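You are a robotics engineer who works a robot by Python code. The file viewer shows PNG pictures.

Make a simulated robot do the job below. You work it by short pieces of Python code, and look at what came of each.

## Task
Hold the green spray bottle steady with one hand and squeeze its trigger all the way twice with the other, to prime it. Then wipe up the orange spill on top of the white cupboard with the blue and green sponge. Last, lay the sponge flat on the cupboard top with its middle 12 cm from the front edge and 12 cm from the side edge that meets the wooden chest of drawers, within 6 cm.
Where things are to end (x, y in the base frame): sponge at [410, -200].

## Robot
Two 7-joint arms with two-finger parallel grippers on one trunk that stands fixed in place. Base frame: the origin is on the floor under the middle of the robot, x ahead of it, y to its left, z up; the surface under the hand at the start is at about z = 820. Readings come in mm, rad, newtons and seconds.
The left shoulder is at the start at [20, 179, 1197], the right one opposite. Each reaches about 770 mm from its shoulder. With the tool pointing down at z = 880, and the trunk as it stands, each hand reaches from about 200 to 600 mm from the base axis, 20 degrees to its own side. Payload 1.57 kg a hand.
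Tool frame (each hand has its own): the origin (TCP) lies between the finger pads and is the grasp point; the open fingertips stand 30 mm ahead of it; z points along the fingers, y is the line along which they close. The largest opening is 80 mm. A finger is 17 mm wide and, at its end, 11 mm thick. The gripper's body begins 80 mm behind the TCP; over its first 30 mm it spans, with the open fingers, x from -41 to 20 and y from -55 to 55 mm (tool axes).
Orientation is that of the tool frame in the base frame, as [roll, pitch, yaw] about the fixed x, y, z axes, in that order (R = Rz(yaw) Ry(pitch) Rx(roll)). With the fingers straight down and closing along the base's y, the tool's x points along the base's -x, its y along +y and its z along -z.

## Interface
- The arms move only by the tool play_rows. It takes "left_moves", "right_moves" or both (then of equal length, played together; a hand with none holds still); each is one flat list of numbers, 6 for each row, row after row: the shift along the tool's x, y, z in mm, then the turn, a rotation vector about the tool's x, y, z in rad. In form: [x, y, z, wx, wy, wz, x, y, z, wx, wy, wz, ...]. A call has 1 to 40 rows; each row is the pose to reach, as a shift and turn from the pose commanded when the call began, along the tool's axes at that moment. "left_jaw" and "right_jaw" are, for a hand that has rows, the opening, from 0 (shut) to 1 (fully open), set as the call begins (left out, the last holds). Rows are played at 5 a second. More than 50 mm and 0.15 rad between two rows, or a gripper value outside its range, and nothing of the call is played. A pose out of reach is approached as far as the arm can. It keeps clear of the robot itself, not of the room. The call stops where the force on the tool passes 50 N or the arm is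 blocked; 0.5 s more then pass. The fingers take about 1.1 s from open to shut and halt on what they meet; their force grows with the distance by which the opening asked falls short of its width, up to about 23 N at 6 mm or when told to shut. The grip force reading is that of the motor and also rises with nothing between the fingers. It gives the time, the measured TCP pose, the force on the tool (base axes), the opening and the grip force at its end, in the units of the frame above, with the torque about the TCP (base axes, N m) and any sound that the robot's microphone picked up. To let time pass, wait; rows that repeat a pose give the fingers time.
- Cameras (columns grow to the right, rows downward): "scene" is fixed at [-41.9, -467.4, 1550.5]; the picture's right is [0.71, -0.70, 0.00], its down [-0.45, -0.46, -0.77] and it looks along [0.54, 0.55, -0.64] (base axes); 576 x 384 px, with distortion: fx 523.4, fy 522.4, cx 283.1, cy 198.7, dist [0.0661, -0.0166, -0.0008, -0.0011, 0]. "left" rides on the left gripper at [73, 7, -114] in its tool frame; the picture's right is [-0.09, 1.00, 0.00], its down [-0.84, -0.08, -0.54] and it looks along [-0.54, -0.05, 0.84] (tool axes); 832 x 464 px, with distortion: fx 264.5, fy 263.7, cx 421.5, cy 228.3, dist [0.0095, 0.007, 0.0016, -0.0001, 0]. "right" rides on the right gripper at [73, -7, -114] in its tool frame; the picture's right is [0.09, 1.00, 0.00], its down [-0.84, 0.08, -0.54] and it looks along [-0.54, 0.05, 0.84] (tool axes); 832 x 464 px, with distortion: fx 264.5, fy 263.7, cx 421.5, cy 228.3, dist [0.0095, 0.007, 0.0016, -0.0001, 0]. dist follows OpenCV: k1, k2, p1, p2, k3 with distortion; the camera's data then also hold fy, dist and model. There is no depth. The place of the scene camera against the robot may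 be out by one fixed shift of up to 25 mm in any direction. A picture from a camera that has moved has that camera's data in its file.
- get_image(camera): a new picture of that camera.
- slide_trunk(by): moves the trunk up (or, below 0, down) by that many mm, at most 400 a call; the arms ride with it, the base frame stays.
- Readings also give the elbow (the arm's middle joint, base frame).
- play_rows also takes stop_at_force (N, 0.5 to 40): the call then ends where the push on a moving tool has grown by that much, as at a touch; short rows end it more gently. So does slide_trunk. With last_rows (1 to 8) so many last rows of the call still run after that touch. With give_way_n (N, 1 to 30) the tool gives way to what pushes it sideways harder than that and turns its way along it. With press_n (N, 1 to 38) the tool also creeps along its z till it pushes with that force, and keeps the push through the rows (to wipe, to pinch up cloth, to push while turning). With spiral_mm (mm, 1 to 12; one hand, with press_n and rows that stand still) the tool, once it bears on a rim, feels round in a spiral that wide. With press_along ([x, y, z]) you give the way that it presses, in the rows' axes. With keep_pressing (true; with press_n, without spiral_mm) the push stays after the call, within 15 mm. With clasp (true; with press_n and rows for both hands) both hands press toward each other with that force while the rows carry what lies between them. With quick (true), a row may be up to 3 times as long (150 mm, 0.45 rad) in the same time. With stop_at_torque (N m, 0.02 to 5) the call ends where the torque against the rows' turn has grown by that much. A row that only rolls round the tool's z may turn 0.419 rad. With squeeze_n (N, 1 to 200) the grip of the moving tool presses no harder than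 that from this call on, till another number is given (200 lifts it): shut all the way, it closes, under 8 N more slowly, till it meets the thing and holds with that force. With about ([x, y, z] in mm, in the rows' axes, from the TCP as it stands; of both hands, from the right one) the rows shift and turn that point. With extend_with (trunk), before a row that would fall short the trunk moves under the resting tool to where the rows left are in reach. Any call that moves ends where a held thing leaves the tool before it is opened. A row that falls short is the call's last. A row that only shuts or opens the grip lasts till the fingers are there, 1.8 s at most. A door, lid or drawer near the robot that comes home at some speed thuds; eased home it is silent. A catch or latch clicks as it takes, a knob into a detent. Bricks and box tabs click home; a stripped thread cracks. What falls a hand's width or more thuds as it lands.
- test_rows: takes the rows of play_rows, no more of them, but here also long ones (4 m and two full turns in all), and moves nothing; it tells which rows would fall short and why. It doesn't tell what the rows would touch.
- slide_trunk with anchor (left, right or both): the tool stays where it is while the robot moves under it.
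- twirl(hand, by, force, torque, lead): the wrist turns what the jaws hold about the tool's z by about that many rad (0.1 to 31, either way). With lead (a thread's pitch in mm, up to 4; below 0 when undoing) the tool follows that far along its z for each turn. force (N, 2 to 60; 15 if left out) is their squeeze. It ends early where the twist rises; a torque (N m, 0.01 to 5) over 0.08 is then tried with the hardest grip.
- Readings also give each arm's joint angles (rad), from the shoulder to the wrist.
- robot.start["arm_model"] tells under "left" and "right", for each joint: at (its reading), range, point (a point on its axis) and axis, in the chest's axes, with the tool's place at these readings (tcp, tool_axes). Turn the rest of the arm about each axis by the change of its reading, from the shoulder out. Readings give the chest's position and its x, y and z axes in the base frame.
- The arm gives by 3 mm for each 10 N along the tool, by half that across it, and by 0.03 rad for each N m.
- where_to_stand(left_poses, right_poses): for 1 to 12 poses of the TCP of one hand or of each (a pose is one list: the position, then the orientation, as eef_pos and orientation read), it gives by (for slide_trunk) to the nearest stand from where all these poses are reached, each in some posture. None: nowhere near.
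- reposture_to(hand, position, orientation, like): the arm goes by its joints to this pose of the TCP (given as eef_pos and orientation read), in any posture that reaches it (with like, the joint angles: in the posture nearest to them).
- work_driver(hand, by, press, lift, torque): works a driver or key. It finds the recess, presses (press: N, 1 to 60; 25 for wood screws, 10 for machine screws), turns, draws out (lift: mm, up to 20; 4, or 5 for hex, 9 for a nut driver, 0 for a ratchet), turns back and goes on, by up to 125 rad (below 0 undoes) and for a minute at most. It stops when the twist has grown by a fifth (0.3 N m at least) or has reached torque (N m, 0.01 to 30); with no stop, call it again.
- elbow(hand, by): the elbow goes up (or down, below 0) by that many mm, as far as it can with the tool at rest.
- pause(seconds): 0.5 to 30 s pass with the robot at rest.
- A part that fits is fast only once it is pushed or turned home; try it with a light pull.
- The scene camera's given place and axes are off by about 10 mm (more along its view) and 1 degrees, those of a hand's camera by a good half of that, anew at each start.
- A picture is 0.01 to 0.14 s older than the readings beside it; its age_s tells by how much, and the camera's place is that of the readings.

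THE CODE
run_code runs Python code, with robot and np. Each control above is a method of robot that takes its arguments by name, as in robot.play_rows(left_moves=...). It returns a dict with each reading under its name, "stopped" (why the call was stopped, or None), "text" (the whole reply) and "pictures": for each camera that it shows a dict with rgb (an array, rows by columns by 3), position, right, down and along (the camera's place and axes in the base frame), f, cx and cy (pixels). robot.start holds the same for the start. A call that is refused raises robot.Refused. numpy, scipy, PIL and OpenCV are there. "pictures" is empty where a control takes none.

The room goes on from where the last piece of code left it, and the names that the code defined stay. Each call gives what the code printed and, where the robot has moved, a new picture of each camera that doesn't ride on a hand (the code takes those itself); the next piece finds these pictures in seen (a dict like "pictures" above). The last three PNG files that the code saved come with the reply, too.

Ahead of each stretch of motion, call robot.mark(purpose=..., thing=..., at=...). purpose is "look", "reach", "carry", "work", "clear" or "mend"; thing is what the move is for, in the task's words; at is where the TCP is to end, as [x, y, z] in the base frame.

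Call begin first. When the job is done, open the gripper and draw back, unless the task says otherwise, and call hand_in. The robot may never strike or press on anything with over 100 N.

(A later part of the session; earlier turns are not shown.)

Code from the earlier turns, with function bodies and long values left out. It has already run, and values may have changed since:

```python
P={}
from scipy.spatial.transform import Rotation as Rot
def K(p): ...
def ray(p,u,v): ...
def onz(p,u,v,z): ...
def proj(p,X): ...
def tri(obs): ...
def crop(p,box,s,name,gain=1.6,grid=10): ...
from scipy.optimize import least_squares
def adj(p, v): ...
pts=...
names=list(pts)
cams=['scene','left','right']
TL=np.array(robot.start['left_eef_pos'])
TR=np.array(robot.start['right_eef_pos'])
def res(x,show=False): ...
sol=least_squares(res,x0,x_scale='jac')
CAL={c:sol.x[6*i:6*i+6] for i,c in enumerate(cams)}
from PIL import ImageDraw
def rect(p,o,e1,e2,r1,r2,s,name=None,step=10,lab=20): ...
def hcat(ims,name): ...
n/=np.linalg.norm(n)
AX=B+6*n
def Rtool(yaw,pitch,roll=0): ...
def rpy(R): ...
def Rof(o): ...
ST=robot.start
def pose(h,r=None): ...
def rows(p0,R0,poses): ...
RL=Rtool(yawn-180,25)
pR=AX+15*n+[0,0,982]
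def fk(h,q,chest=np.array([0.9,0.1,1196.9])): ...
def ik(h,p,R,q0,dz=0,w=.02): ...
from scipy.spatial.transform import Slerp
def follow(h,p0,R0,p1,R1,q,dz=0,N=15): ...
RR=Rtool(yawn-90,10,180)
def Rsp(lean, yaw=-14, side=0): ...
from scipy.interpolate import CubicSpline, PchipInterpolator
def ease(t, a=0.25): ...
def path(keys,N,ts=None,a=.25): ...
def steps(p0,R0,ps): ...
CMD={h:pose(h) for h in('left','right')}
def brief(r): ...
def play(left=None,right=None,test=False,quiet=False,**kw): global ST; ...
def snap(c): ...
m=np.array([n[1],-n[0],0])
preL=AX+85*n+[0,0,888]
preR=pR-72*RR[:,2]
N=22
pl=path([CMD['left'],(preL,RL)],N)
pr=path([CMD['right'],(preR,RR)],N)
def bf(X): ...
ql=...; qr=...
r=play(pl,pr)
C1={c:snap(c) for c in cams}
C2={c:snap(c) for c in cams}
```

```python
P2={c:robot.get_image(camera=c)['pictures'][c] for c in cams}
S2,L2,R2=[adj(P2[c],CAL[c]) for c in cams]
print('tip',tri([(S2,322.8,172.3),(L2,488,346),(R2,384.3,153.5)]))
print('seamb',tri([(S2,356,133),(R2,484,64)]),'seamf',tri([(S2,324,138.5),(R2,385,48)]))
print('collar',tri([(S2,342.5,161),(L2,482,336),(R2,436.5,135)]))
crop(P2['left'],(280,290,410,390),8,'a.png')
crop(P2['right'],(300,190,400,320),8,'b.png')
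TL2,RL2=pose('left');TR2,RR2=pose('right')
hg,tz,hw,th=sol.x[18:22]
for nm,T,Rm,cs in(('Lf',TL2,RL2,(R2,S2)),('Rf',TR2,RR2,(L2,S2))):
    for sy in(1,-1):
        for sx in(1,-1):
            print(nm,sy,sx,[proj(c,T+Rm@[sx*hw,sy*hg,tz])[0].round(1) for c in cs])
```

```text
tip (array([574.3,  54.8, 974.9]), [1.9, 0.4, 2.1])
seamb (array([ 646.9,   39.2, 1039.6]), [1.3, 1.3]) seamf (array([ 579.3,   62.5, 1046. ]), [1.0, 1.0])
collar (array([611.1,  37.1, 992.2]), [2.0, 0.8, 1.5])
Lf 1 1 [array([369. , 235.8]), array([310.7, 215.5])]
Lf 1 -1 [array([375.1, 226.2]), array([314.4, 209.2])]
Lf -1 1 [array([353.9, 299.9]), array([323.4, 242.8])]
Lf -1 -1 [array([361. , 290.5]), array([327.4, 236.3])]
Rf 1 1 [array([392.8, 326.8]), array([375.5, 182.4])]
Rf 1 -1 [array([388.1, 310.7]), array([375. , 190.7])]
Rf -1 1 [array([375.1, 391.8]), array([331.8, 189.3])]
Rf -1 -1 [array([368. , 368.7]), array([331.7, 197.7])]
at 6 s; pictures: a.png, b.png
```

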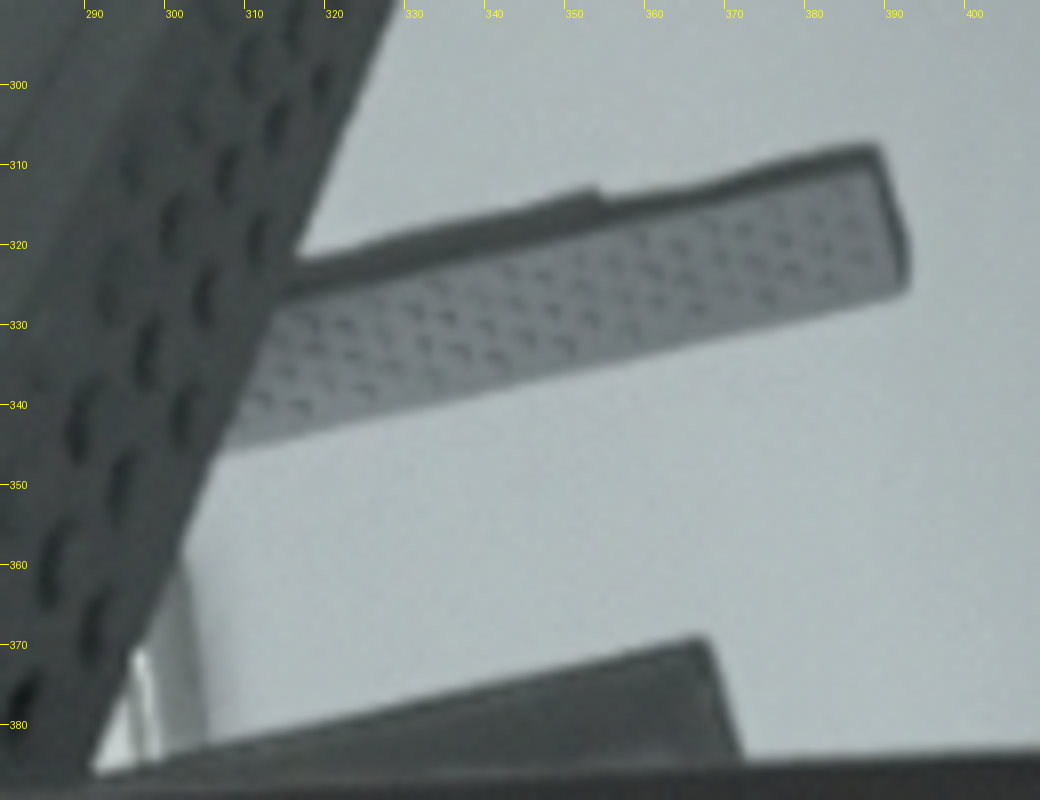

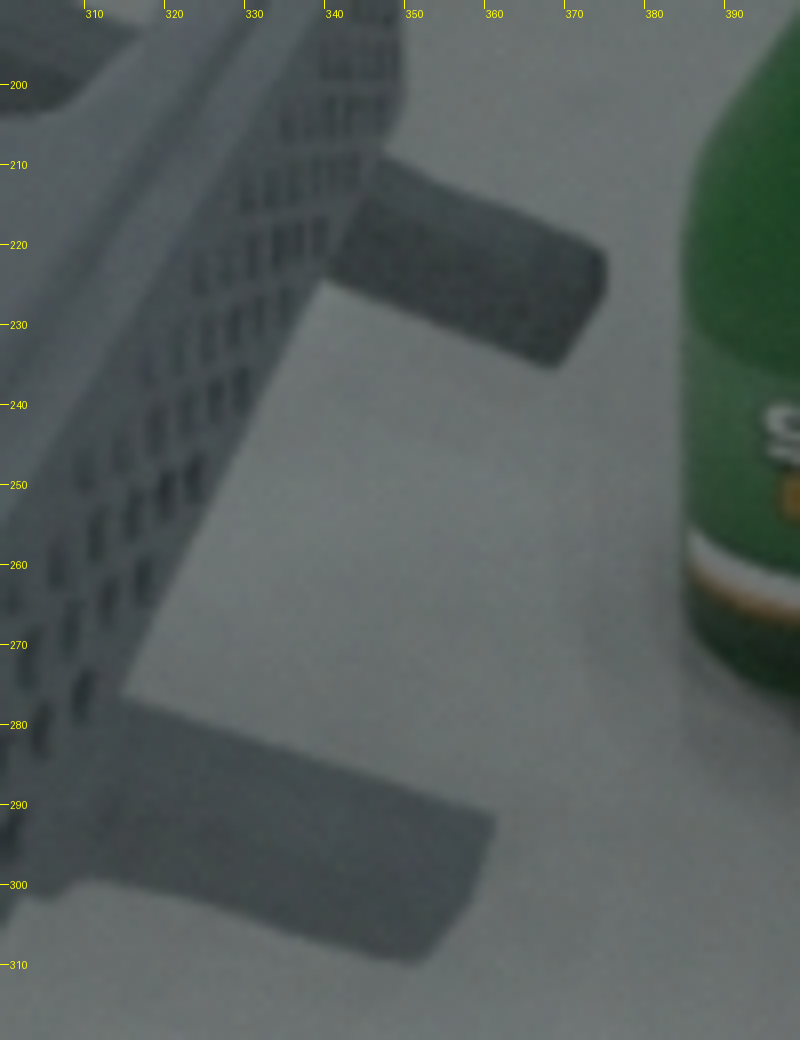

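```python
loc={'nozzle':(58,1035),'tip':(42,975.6),'seamb':(-24,1044.5),'seamf':(42,1047),'collar':(0,991)}
ob1={k:pts[k] for k in('nozzle','tip','seamb','seamf')};ob1['collar']={'scene':(353,174.5),'right':(719.5,333.5)}
ob2={'nozzle':{'scene':(314.8,146.3)},'tip':{'scene':(322.8,172.3),'left':(488,346),'right':(384.3,153.5)},'seamb':{'scene':(356,133),'right':(484,64)},'seamf':{'scene':(324,138.5),'right':(385,48)},'collar':{'scene':(342.5,160.5),'left':(482,336),'right':(436.5,135)}}
ln=list(loc);oth=[k for k in names if k not in loc]
def res2(x,show=False):
    Ca={c:adj(P[c],x[6*i:6*i+6]) for i,c in enumerate(cams)};Cb={c:adj(P2[c],x[6*i:6*i+6]) for i,c in enumerate(cams)}
    hg,tz,hw,th=x[18:22];bp=x[22:28].reshape(2,3);lc=x[28:38].reshape(5,2);X=x[38:].reshape(-1,3);r=[]
    def add(c,Xi,uv,s,nm):
        e=proj(c,Xi)[0]-uv;r.extend(e/s)
        if show: print(nm,e.round(1),end='; ')
    for Cx,ob,b in((Ca,ob1,bp[0]),(Cb,ob2,bp[1])):
        for k,l in zip(ln,lc):
            Xi=[b[0]+l[0]*np.cos(b[2]),b[1]+l[0]*np.sin(b[2]),l[1]]
            for c,uv in ob[k].items(): add(Cx[c],Xi,uv,1.5 if(c=='scene' or k=='collar') else 1,k+c)
    r.append(lc[4,0]/.01)
    for k,Xi in zip(oth,X):
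        for c,uv in pts[k].items(): add(Ca[c],Xi,uv,1.5 if k.startswith('sp') else .8,k+c)
        if not k.startswith('sp'): r.append((Xi[2]-820)/3)
    F=[('scene',TL+[-hw,hg,-tz],(226.5,150.3)),('scene',TL+[hw,hg,-tz],(233.5,147)),('scene',TL+[-hw,-hg-th,-tz],(262.7,171.8)),('scene',TL+[hw,-hg-th,-tz],(269.3,167.5)),('scene',TR+[-hw,hg,-tz],(459,294)),('scene',TR+[-hw,hg+th,-tz],(453,290.5)),
       ('left',TL+[-hw,hg,-tz],(499,182)),('left',TL+[-hw,-hg,-tz],(352,193.3)),('right',TR+[-hw,hg,-tz],(493,190.5)),('right',TR+[-hw,-hg,-tz],(349,176))]
    for c,Xi,uv in F: add(Ca[c],Xi,uv,1.5,'f')
    for c,Xi,uv in[('left',TR2+RR2@[hw,hg,tz],(392.6,326)),('left',TR2+RR2@[-hw,hg,tz],(388.3,310.7)),('left',TR2+RR2@[-hw,-hg,tz],(367.8,368.6)),('right',TL2+RL2@[hw,hg,tz],(369,235.7)),('right',TL2+RL2@[-hw,hg,tz],(375.2,226)),('right',TL2+RL2@[-hw,-hg,tz],(361.5,291.3))]: add(Cb[c],Xi,uv,1.2,'g')
    r+=list(x[:3]/16)+list(x[3:6]/.015)
    for i in (1,2): r+=list(x[6*i:6*i+3]/4)+list(x[6*i+3:6*i+6]/.008)
    r+=[(hg-40)/2,(tz-30)/2,(hw-8.5)/1,(th-11)/2]
    return np.array(r)
Xo=sol.x[22:].reshape(-1,3)[[names.index(k) for k in oth]]
x0=np.r_[sol.x[:22],595.5,2.2,np.radians(149.4),611,37,np.radians(155),np.array([loc[k] for k in ln]).ravel(),Xo.ravel()]
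s2=least_squares(res2,x0,x_scale='jac');res2(s2.x,True);print()
print(s2.x[:18].reshape(3,6),s2.x[18:22]);bp=s2.x[22:28].reshape(2,3);print(bp[:,:2],np.degrees(bp[:,2]));print(s2.x[28:38].reshape(5,2));print(dict(zip(oth,s2.x[38:].reshape(-1,3).round(1))))
CAL={c:s2.x[6*i:6*i+6] for i,c in enumerate(cams)}
AX0=np.r_[bp[0,:2],0];AX=np.r_[bp[1,:2],0];yawn=np.degrees(bp[1,2]);n=np.array([np.cos(bp[1,2]),np.sin(bp[1,2]),0]);m=np.array([n[1],-n[0],0])
S2,L2,R2=[adj(P2[c],CAL[c]) for c in cams]
hcat([rect(R2,AX,-n,[0,0,1],(-80,60),(800,1065),4),rect(L2,AX,m,[0,0,1],(-60,60),(800,1065),4)],'a.png')
```

```text
nozzlescene [-1.1 -0.4]; nozzleleft [-0.3  0. ]; tipscene [-1.7 -1.6]; tipleft [ 0.6 -0.6]; tipright [ 0.1 -0. ]; seambscene [ 1.1 -0.9]; seambleft [-0.1 -0.3]; seambright [-0.3  0.6]; seamfscene [-0.3 -0.5]; seamfleft [-0.5  0.1]; collarscene [-1.1 -2.3]; collarright [-0.9 -0.4]; nozzlescene [0.7 1.2]; tipscene [-0.3  0.4]; tipleft [-0.1 -0.7]; tipright [ 0.4 -1.2]; seambscene [2.2 2.1]; seambright [-0.8 -0.3]; seamfscene [0.8 1.7]; seamfright [-0.2  0.1]; collarscene [0.6 0.3]; collarleft [0.3 0.1]; collarright [-0.4 -0.2]; notchscene [-0.3 -0.7]; notchleft [-0.1  0.2]; notchright [-0.2 -0.5]; bluescene [0.4 1.6]; blueleft [0.  0.1]; blueright [0.8 0.7]; blue2left [0.1 0.2]; blue2right [-0.1 -0.3]; brcleft [0.1 0. ]; brcright [-0.1 -0.1]; blcscene [ 0.2 -0.3]; blcright [ 0.1 -0.3]; sp1scene [-0.4  0.5]; sp1left [-0.   0.6]; sp2scene [ 0.3 -0.4]; sp2left [ 0.  -0.5]; sp3scene [ 0.1 -0.1]; sp3left [ 0.  -0.1]; f [-0.2 -0.1]; f [ 0.2 -0.7]; f [-0.3  0.2]; f [0.5 0.1]; f [-0.9 -0.8]; f [-1. -1.]; f [ 0. -0.]; f [-0.3  0.2]; f [-0.1 -0.1]; f [0.7 1.6]; g [0.4 1.1]; g [-0.1 -0.1]; g [0.2 0.1]; g [0.5 0.8]; g [0.5 0.7]; g [ 0.  -0.1]; 
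[[-18.352 -19.247  -2.114   0.003   0.018   0.011]
 [ -4.136  -2.111   8.079  -0.007   0.004  -0.005]
 [  0.281   4.373   3.708   0.01    0.004  -0.003]] [41.248 28.814  8.652  8.759]
[[594.295   2.136]
 [611.095  36.489]] [149.463 153.963]
[[  58.291 1035.685]
 [  41.26   974.604]
 [ -25.997 1044.058]
 [  40.89  1047.589]
 [  -0.     992.339]]
{'notch': array([409.6,   2.7, 818.7]), 'blue': array([ 381.3, -101.1,  821.4]), 'blue2': array([ 386.1, -110.3,  821.2]), 'brc': array([ 694.7, -304. ,  820.6]), 'blc': array([692.4, 280.3, 819.6]), 'sp1': array([ 598. , -114.4,  842. ]), 'sp2': array([ 573.3, -208.7,  845.8]), 'sp3': array([ 639.9, -222.3,  847.6])}
at 6 s; pictures: a.png
```

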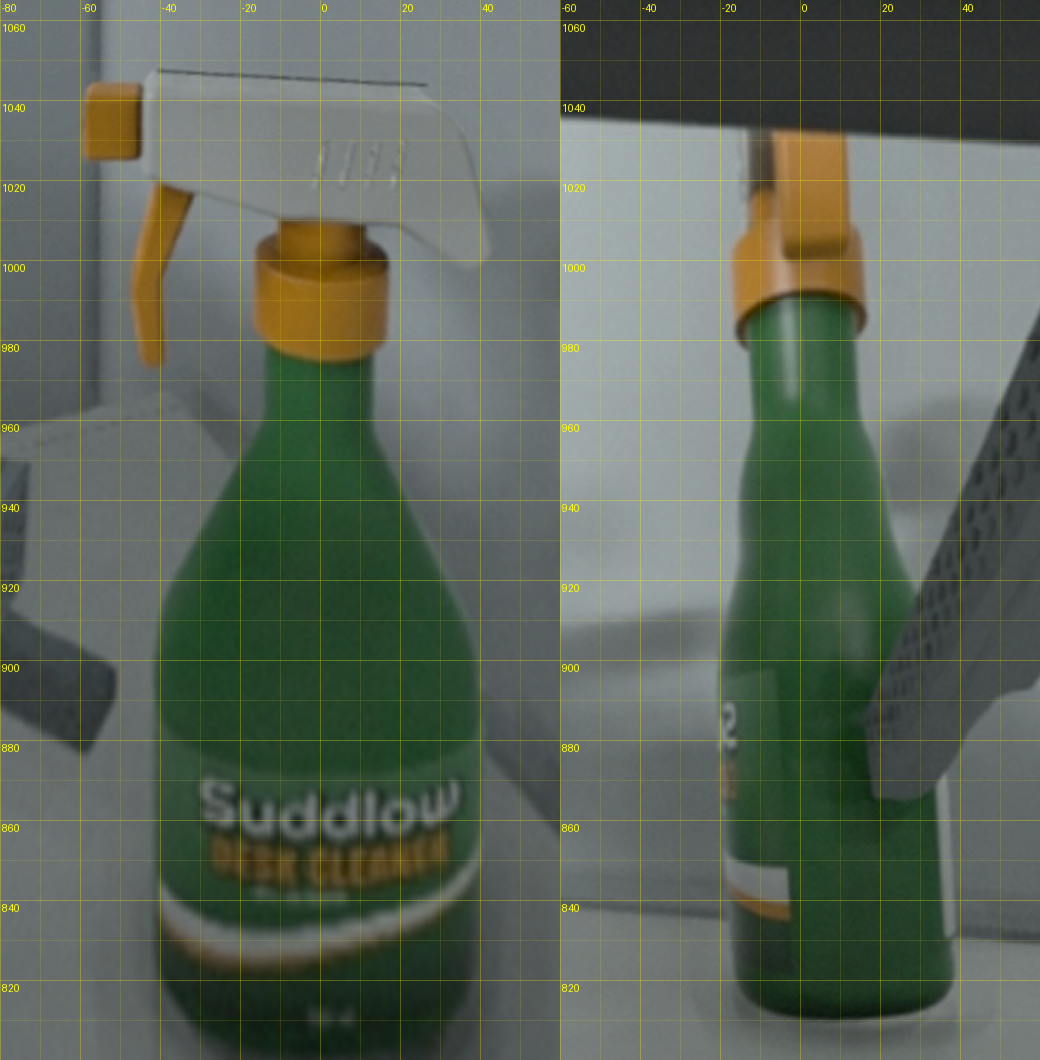

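```python
S0,L0,R0_=[adj(P[c],CAL[c]) for c in cams]
def bottle_overlay(p,ax,yaw,box,s,a=40,b=24,tilt=(0,0)):
    im=crop(p,box,s,None,grid=20);d=ImageDraw.Draw(im)
    nn=np.array([np.cos(np.radians(yaw)),np.sin(np.radians(yaw)),0]);mm=np.array([nn[1],-nn[0],0])
    t=np.linspace(0,2*np.pi,60)
    for z,aa,bb in((821,a,b),(860,a,b),(900,a,b),(960,13,13),(982,16,16),(1002,16,16)):
        X=ax+np.outer(aa*np.cos(t),nn)+np.outer(bb*np.sin(t),mm)+[0,0,z]
        uv=(proj(p,X)-box[:2]+.5)*s;d.line([tuple(v) for v in uv],fill=(255,0,0))
    return im
hcat([bottle_overlay(L2,AX,yawn,(420,90,560,390),3),bottle_overlay(R2,AX,yawn,(340,35,520,295),3),bottle_overlay(S2,AX,yawn,(300,120,380,250),7)],'a.png')
hcat([bottle_overlay(L0,AX0,149.5,(290,190,400,390),4),bottle_overlay(R0_,AX0,149.5,(570,200,832,410),3),bottle_overlay(S0,AX0,149.5,(310,130,390,260),7)],'b.png')
rect(L2,AX,m,[0,0,1],(-300,250),(790,1065),3,'c.png',step=50,lab=50)
```

```text
at 6 s; pictures: a.png, b.png, c.png
```

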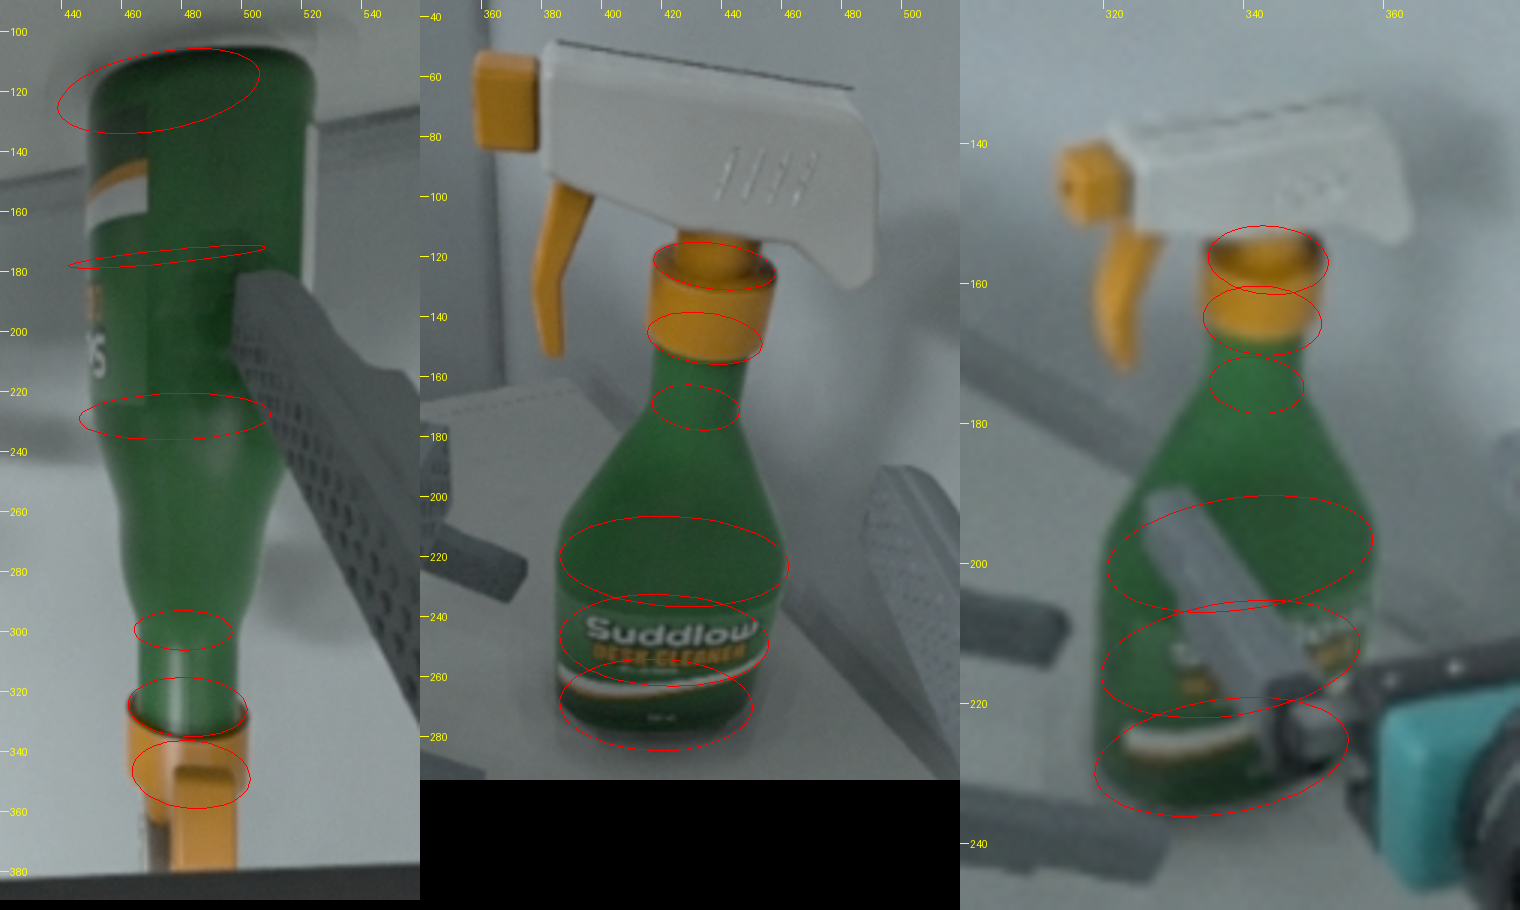

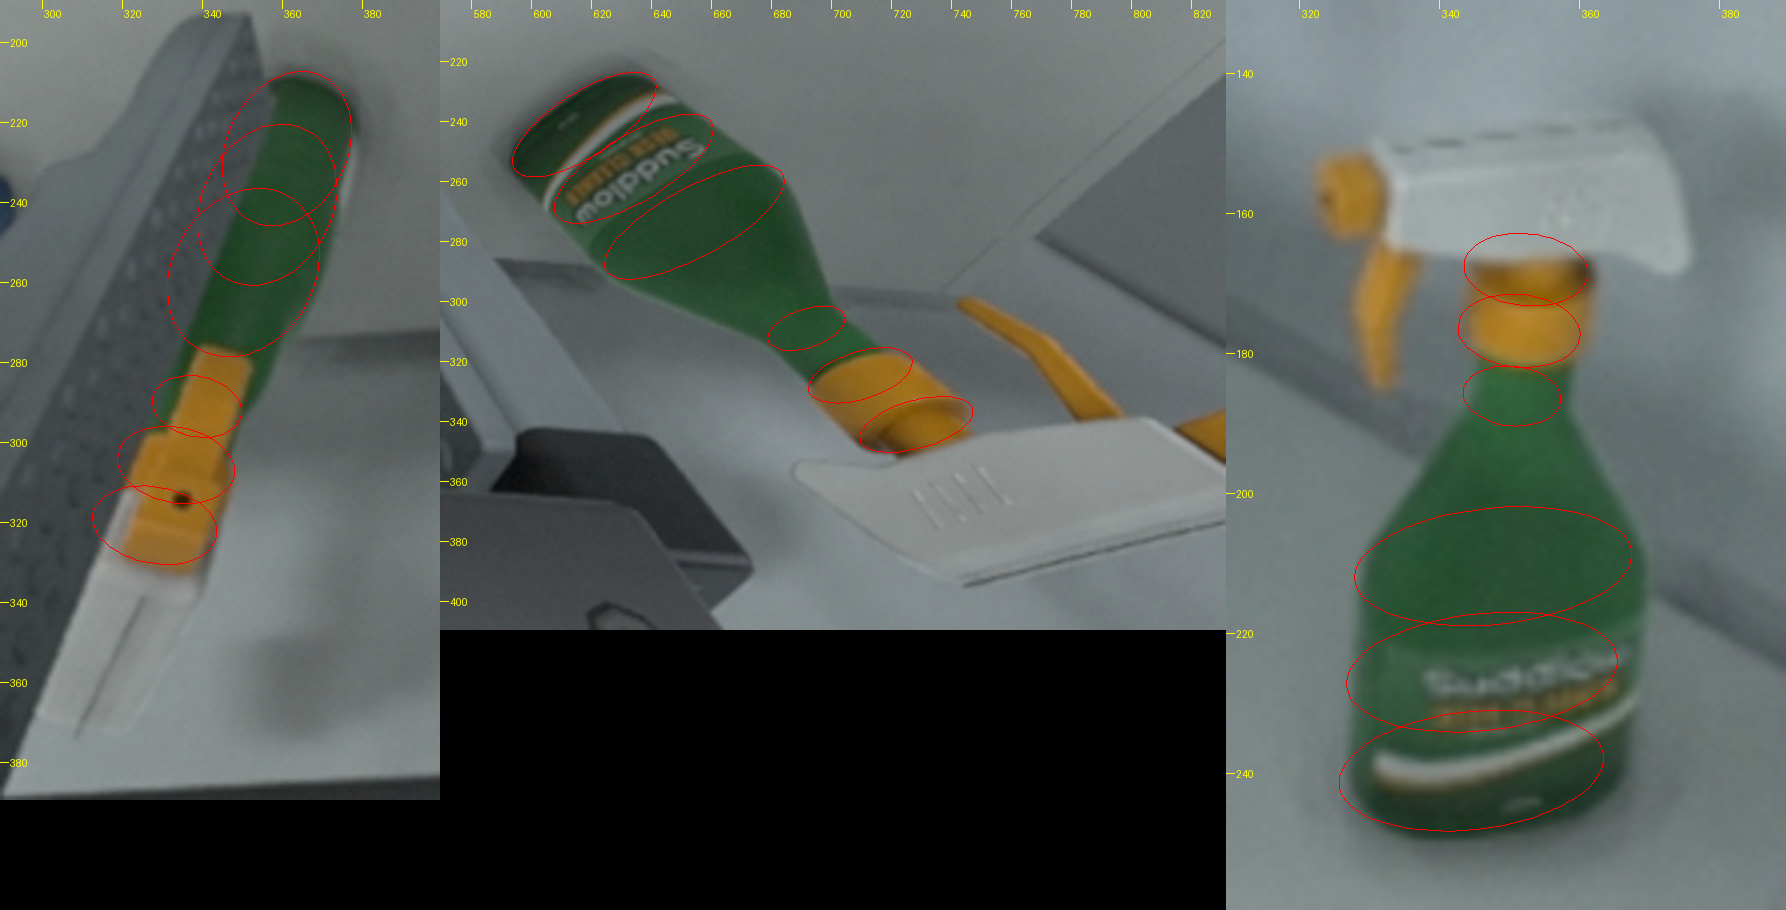

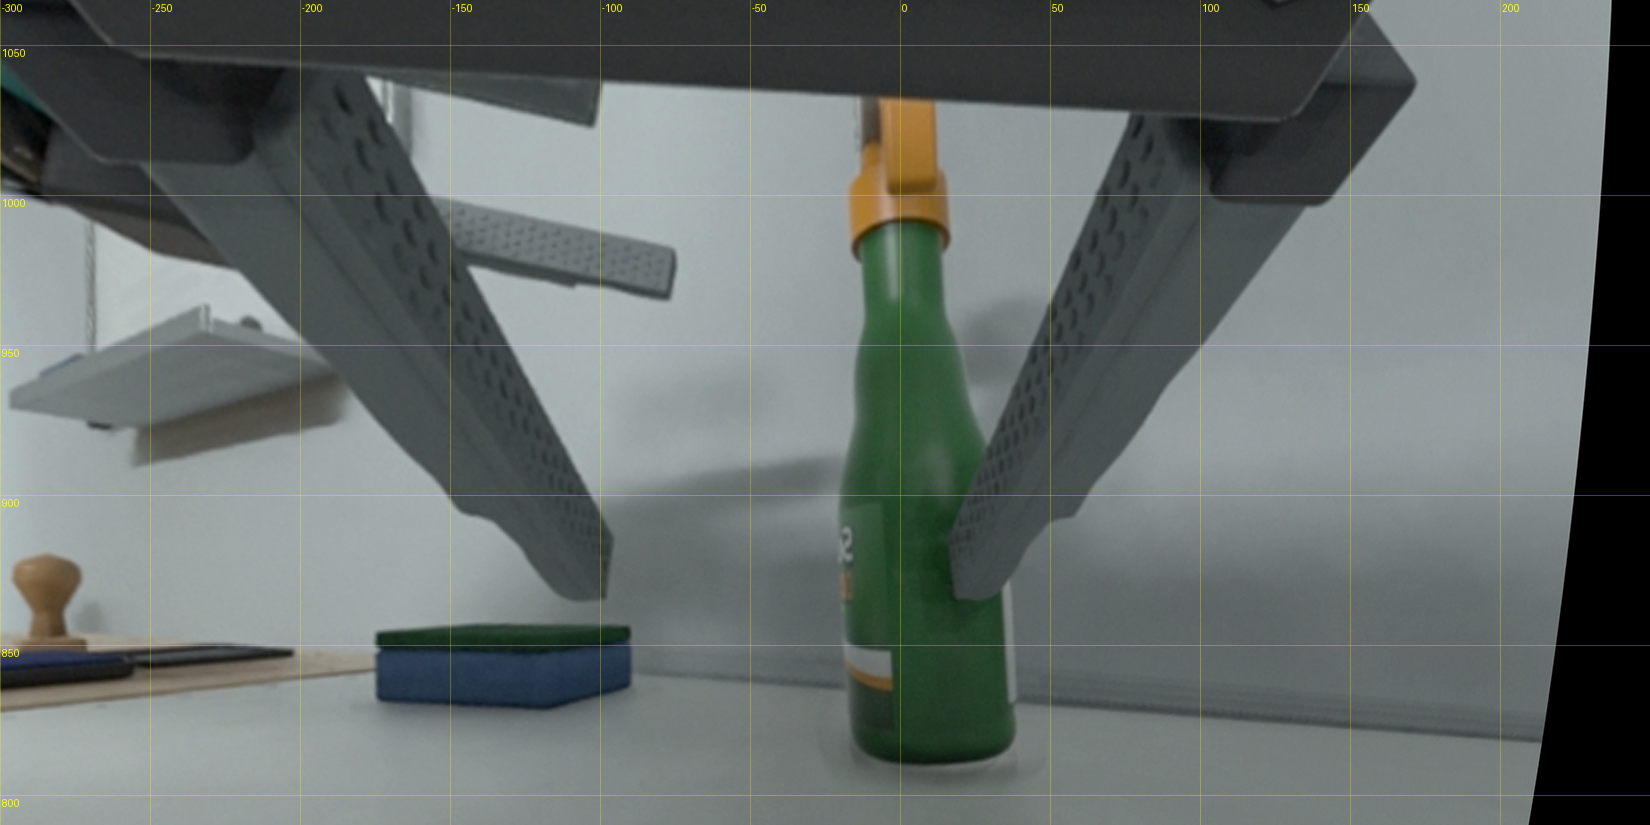

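```python
r=robot.pause(seconds=1.0);ST=r;brief(r)
C3={c:snap(c) for c in cams}
hcat([rect(p,AX,m,[0,0,1],(-50,70),(800,1040),4) for p in (C1['left'],C2['left'],C3['left'])],'a.png')
hcat([rect(p,AX,-n,[0,0,1],(-80,60),(800,1065),4) for p in (C1['right'],C2['right'],C3['right'])],'b.png')
```

```text
t 7.2 stopped None
left [521.3, 45.3, 887.7] [3.14, 1.133, 2.605] F [-0.1, -0.9, 0.6] M [-0.03, 0.0, 0.01] w 80.0 g 0.1 q [0.49, 0.586, -0.859, 1.742, -2.862, 0.564, -2.628] el [155.5, 321.5, 979.1]
right [546.4, -52.7, 993.3] [-3.116, -1.395, 1.013] F [0.3, 0.6, 0.1] M [0.04, -0.03, 0.0] w 79.8 g 0.1 q [0.77, 0.696, -0.88, 1.461, -0.995, 0.532, -1.201] el [196.8, -347.1, 1038.1]
chest [0.9, 0.1, 1196.6] []
at 7 s; pictures: scene, a.png, b.png
```

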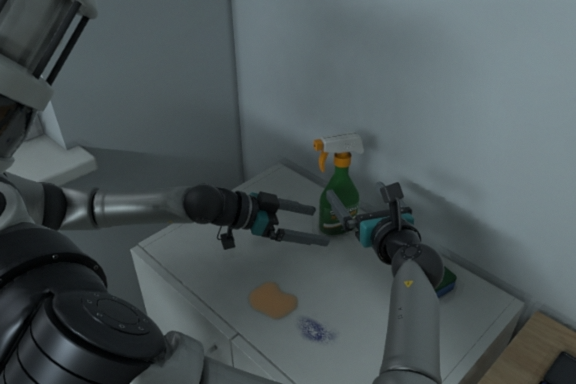

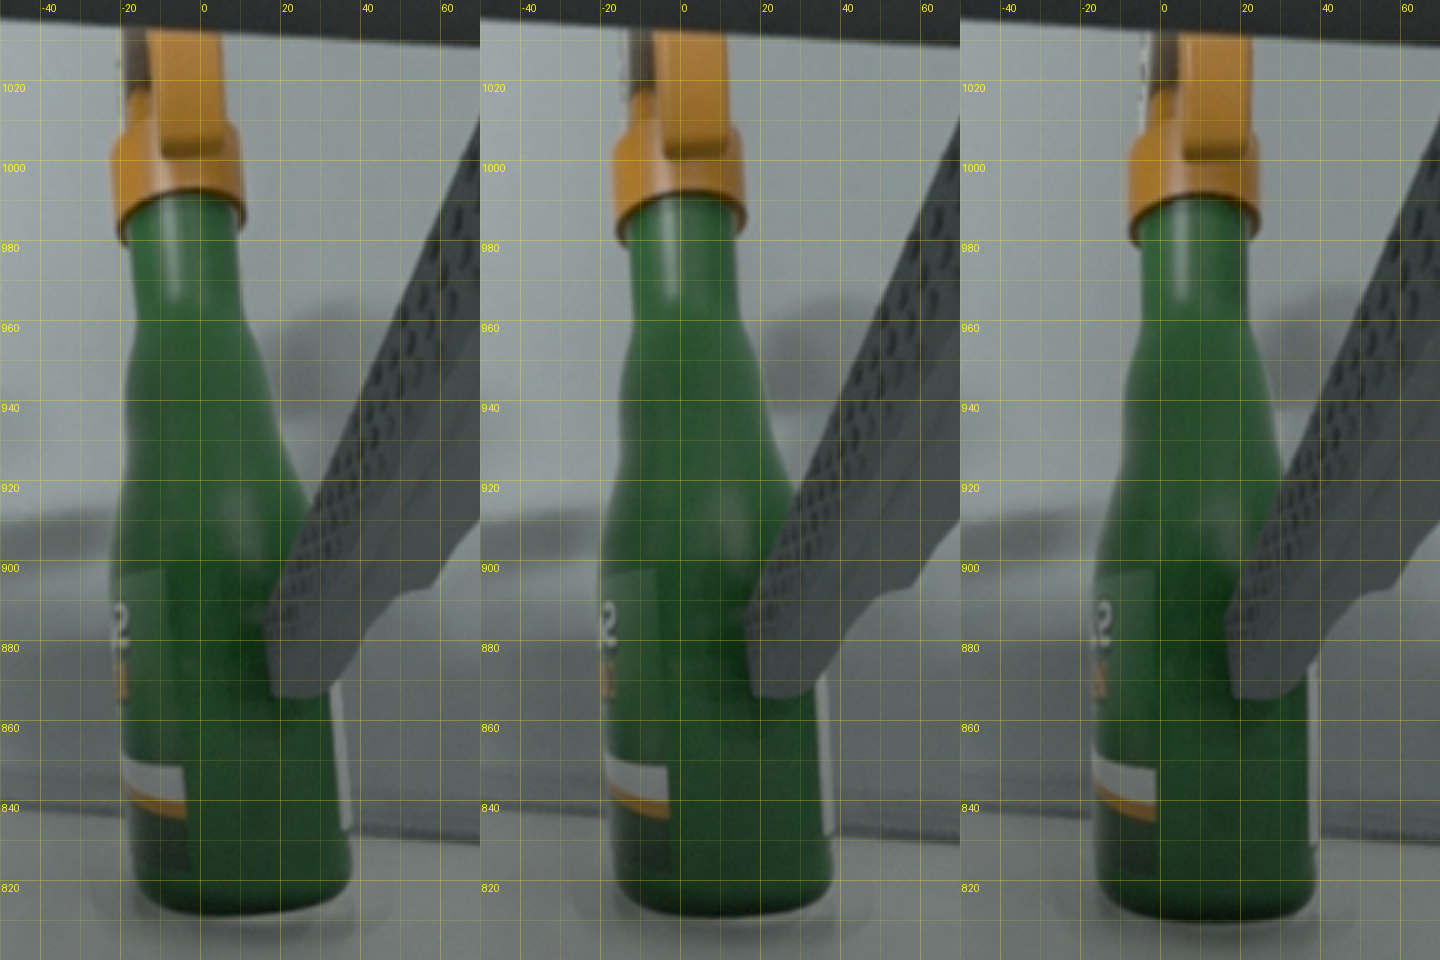

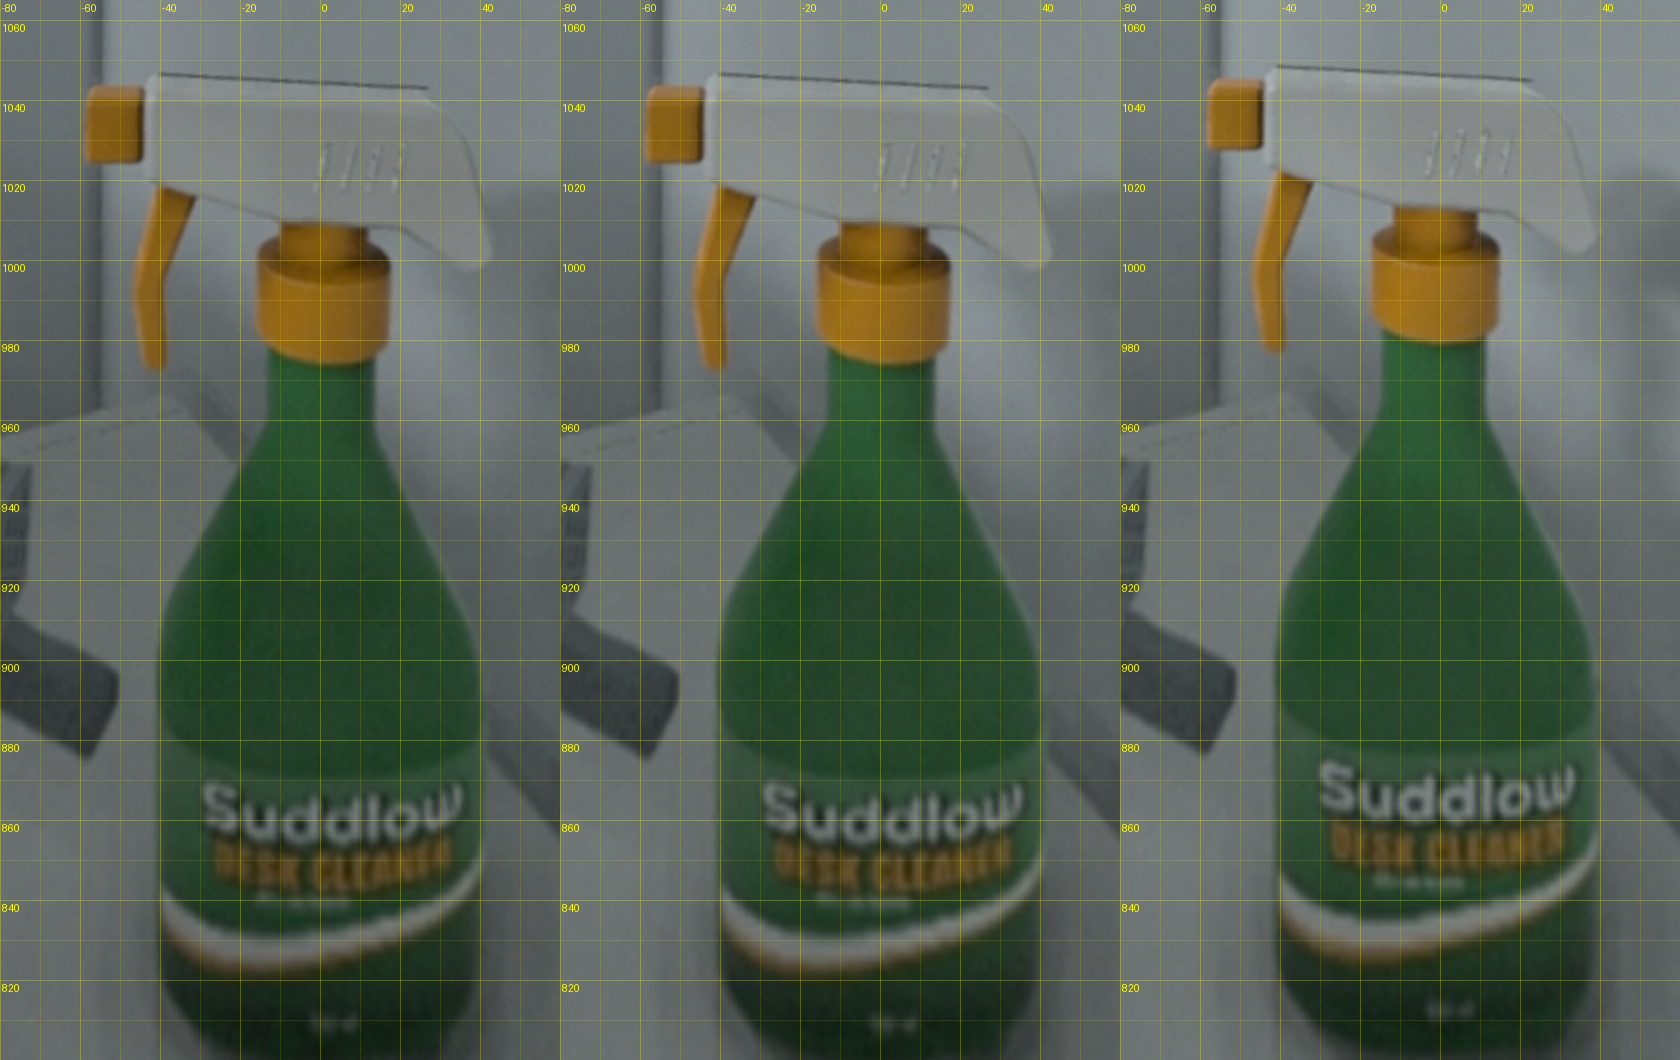

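```python
P4={c:robot.get_image(camera=c)['pictures'][c] for c in cams}
C4={c:adj(P4[c],CAL[c]) for c in cams}
hcat([rect(p,AX,m,[0,0,1],(-50,70),(800,1040),4) for p in (C3['left'],C4['left'])],'a.png')
hcat([crop(P4['left'],(450,290,530,390),8,None),crop(P4['right'],(340,35,520,175),6,None)],'b.png')
crop(P4['scene'],(300,120,380,190),12,'c.png')
```

```text
at 7 s; pictures: a.png, b.png, c.png
```

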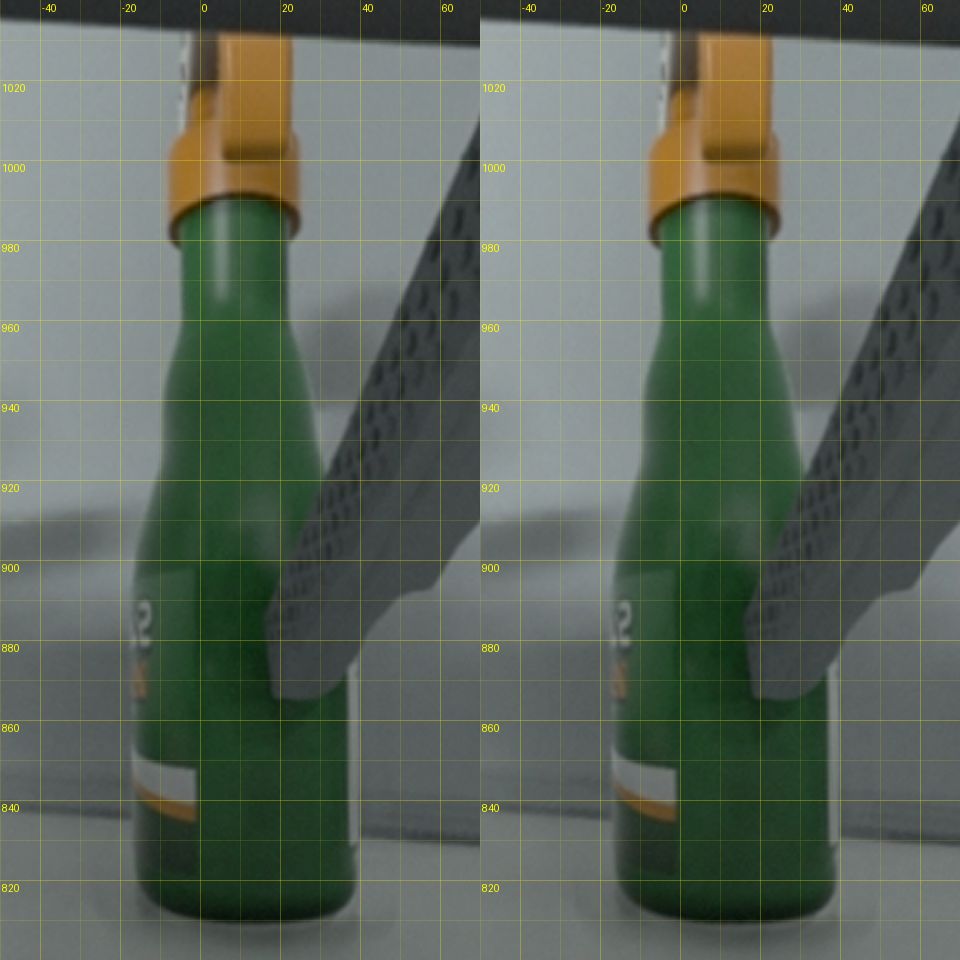

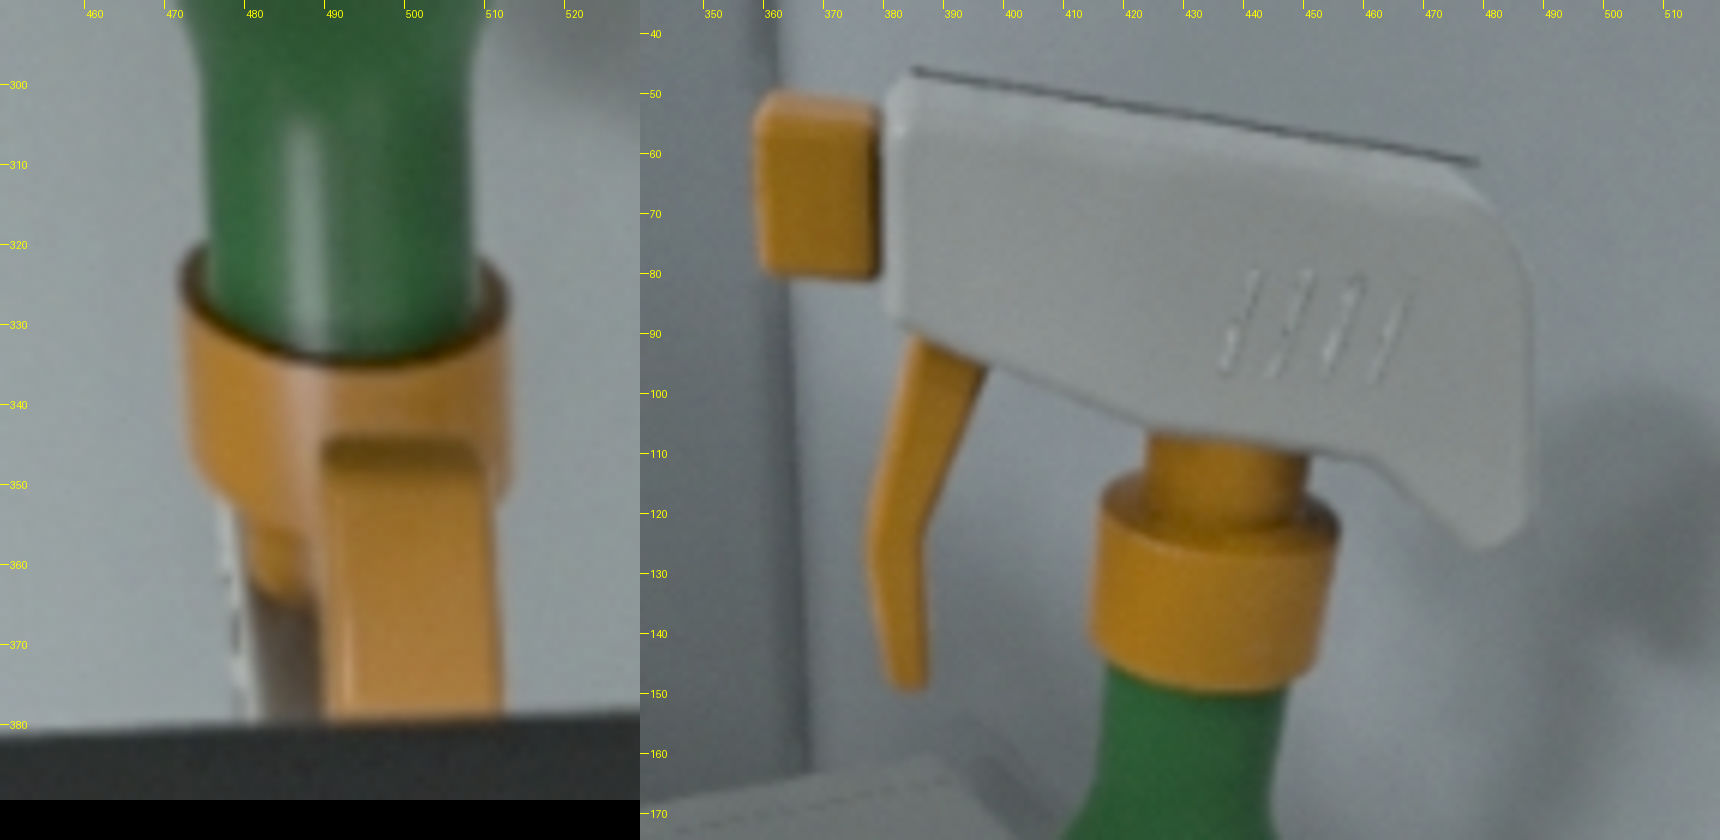

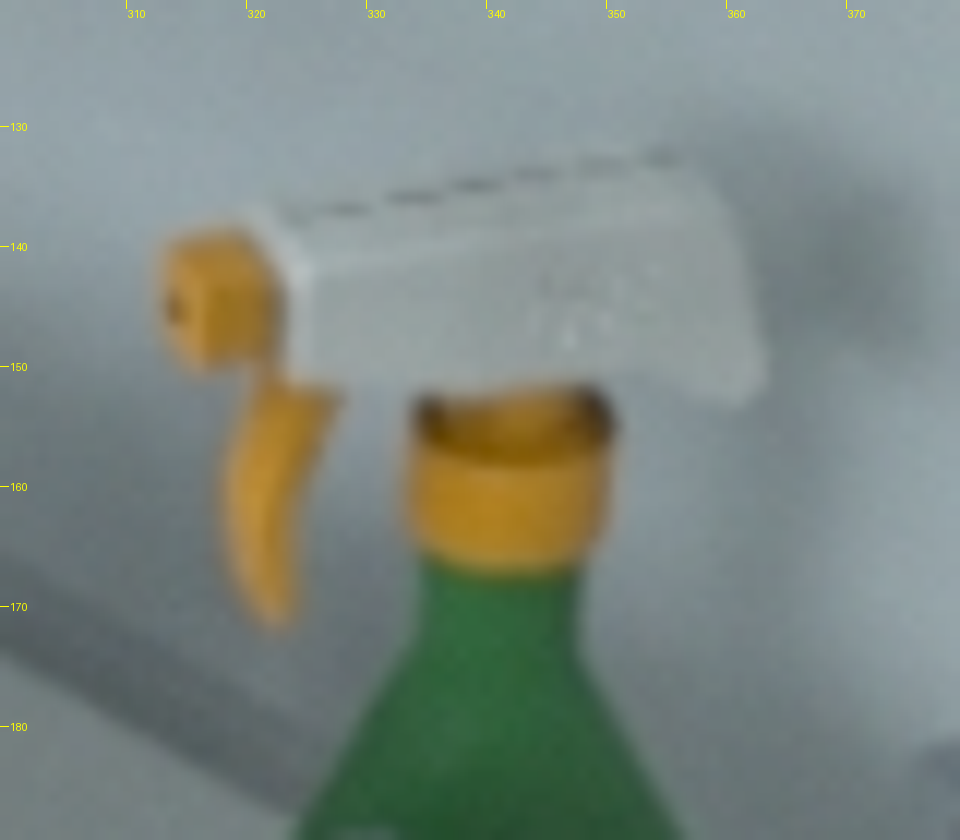

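```python
P2=P4;TL2,RL2=pose('left');TR2,RR2=pose('right')
ob2={'nozzle':{'scene':(314,145)},'tip':{'scene':(322.5,172),'left':(499.3,346),'right':(384,149)},'seamb':{'scene':(356.3,132.3),'right':(479,61.5)},'seamf':{'scene':(323.3,137.7),'right':(385,46.3)},'collar':{'scene':(341.8,159.3),'left':(492.7,335),'right':(435.3,131)}}
s2=least_squares(res2,s2.x,x_scale='jac');res2(s2.x,True);print()
print(s2.x[:18].reshape(3,6),s2.x[18:22]);bp=s2.x[22:28].reshape(2,3);print(bp[:,:2],np.degrees(bp[:,2]));print(s2.x[28:38].reshape(5,2));print(dict(zip(oth,s2.x[38:].reshape(-1,3).round(1))))
CAL={c:s2.x[6*i:6*i+6] for i,c in enumerate(cams)}
AX0=np.r_[bp[0,:2],0];AX=np.r_[bp[1,:2],0];yawn=np.degrees(bp[1,2]);n=np.array([np.cos(bp[1,2]),np.sin(bp[1,2]),0]);m=np.array([n[1],-n[0],0])
print('moved',np.linalg.norm(AX-AX0))
S2,L2,R2=[adj(P2[c],CAL[c]) for c in cams]
hcat([bottle_overlay(L2,AX,yawn,(420,90,560,390),3,41,27),bottle_overlay(R2,AX,yawn,(340,35,520,295),3,41,27),bottle_overlay(S2,AX,yawn,(300,120,380,250),7,41,27)],'a.png')
for sy in(1,-1): print('left tips',bf(TL2+RL2@[0,sy*40,30]),bf(TL2+RL2@[0,sy*51,30]),'right tips',bf(TR2+RR2@[0,sy*40,30]))
```

```text
nozzlescene [-0.7 -0.2]; nozzleleft [-0.2  0. ]; tipscene [-1.4 -1.4]; tipleft [ 0.6 -0.6]; tipright [ 0.  -0.1]; seambscene [ 1.3 -0.4]; seambleft [ 0.2 -0.6]; seambright [-0.1  0.2]; seamfscene [ 0.2 -0.2]; seamfleft [-0.4  0.1]; collarscene [-0.7 -1.9]; collarright [-1.4 -0.5]; nozzlescene [0.4 0.8]; tipscene [-1.2 -1.1]; tipleft [-0.2 -0.6]; tipright [ 0.4 -0.9]; seambscene [0. 1.]; seambright [-0.1 -0.4]; seamfscene [0.4 0.8]; seamfright [-0.2  0.1]; collarscene [-0.  -0.3]; collarleft [-0.4  0.7]; collarright [-0.6 -0.2]; notchscene [-0.2 -0.6]; notchleft [-0.1  0.2]; notchright [-0.2 -0.4]; bluescene [0.4 1.7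]; blueleft [0. 0.]; blueright [0.8 0.8]; blue2left [0.1 0.1]; blue2right [-0.1 -0.2]; brcleft [0.  0.1]; brcright [-0.  -0.1]; blcscene [ 0.4 -0.1]; blcright [ 0.2 -0.2]; sp1scene [-0.5  0.6]; sp1left [-0.1  0.7]; sp2scene [ 0.2 -0.2]; sp2left [ 0.  -0.3]; sp3scene [-0.1  0.1]; sp3left [-0.   0.1]; f [ 0.4 -0. ]; f [ 0.7 -0.6]; f [0.1 0.2]; f [0.9 0.2]; f [-0.9 -0.6]; f [-0.8 -0.7]; f [-0.  -0.3]; f [-0.3 -0.1]; f [-0.5 -0.1]; f [0.3 1.6]; g [0.5 1. ]; g [-0.  0.]; g [0.1 0.3]; g [0.3 0.7]; g [0.3 0.7]; g [-0.2 -0.1]; 
[[-17.589 -17.138  -2.699   0.006   0.016   0.009]
 [ -4.294  -1.777   7.972  -0.006   0.006  -0.005]
 [  0.511   4.547   3.447   0.011   0.004  -0.003]] [41.304 28.81   8.587  8.537]
[[594.678   2.281]
 [614.664  43.885]] [149.563 155.241]
[[  58.595 1035.863]
 [  41.543  974.823]
 [ -25.382 1044.028]
 [  40.913 1047.54 ]
 [   0.     992.243]]
{'notch': array([409.6,   3.1, 819. ]), 'blue': array([ 381.4, -100.8,  821.6]), 'blue2': array([ 386.2, -109.9,  821.3]), 'brc': array([ 695. , -303.7,  820.2]), 'blc': array([693.9, 283.2, 818.6]), 'sp1': array([ 597.7, -113.6,  842.9]), 'sp2': array([ 573.4, -207.9,  846.3]), 'sp3': array([ 639.8, -221.3,  848.3])}
moved 46.1554419586216
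left tips [ 54.  -1. 875.] [ 53.  10. 875.] right tips [-21. -91. 988.]
left tips [ 62. -80. 875.] [ 64. -91. 875.] right tips [ 58. -83. 988.]
at 7 s; pictures: a.png
```

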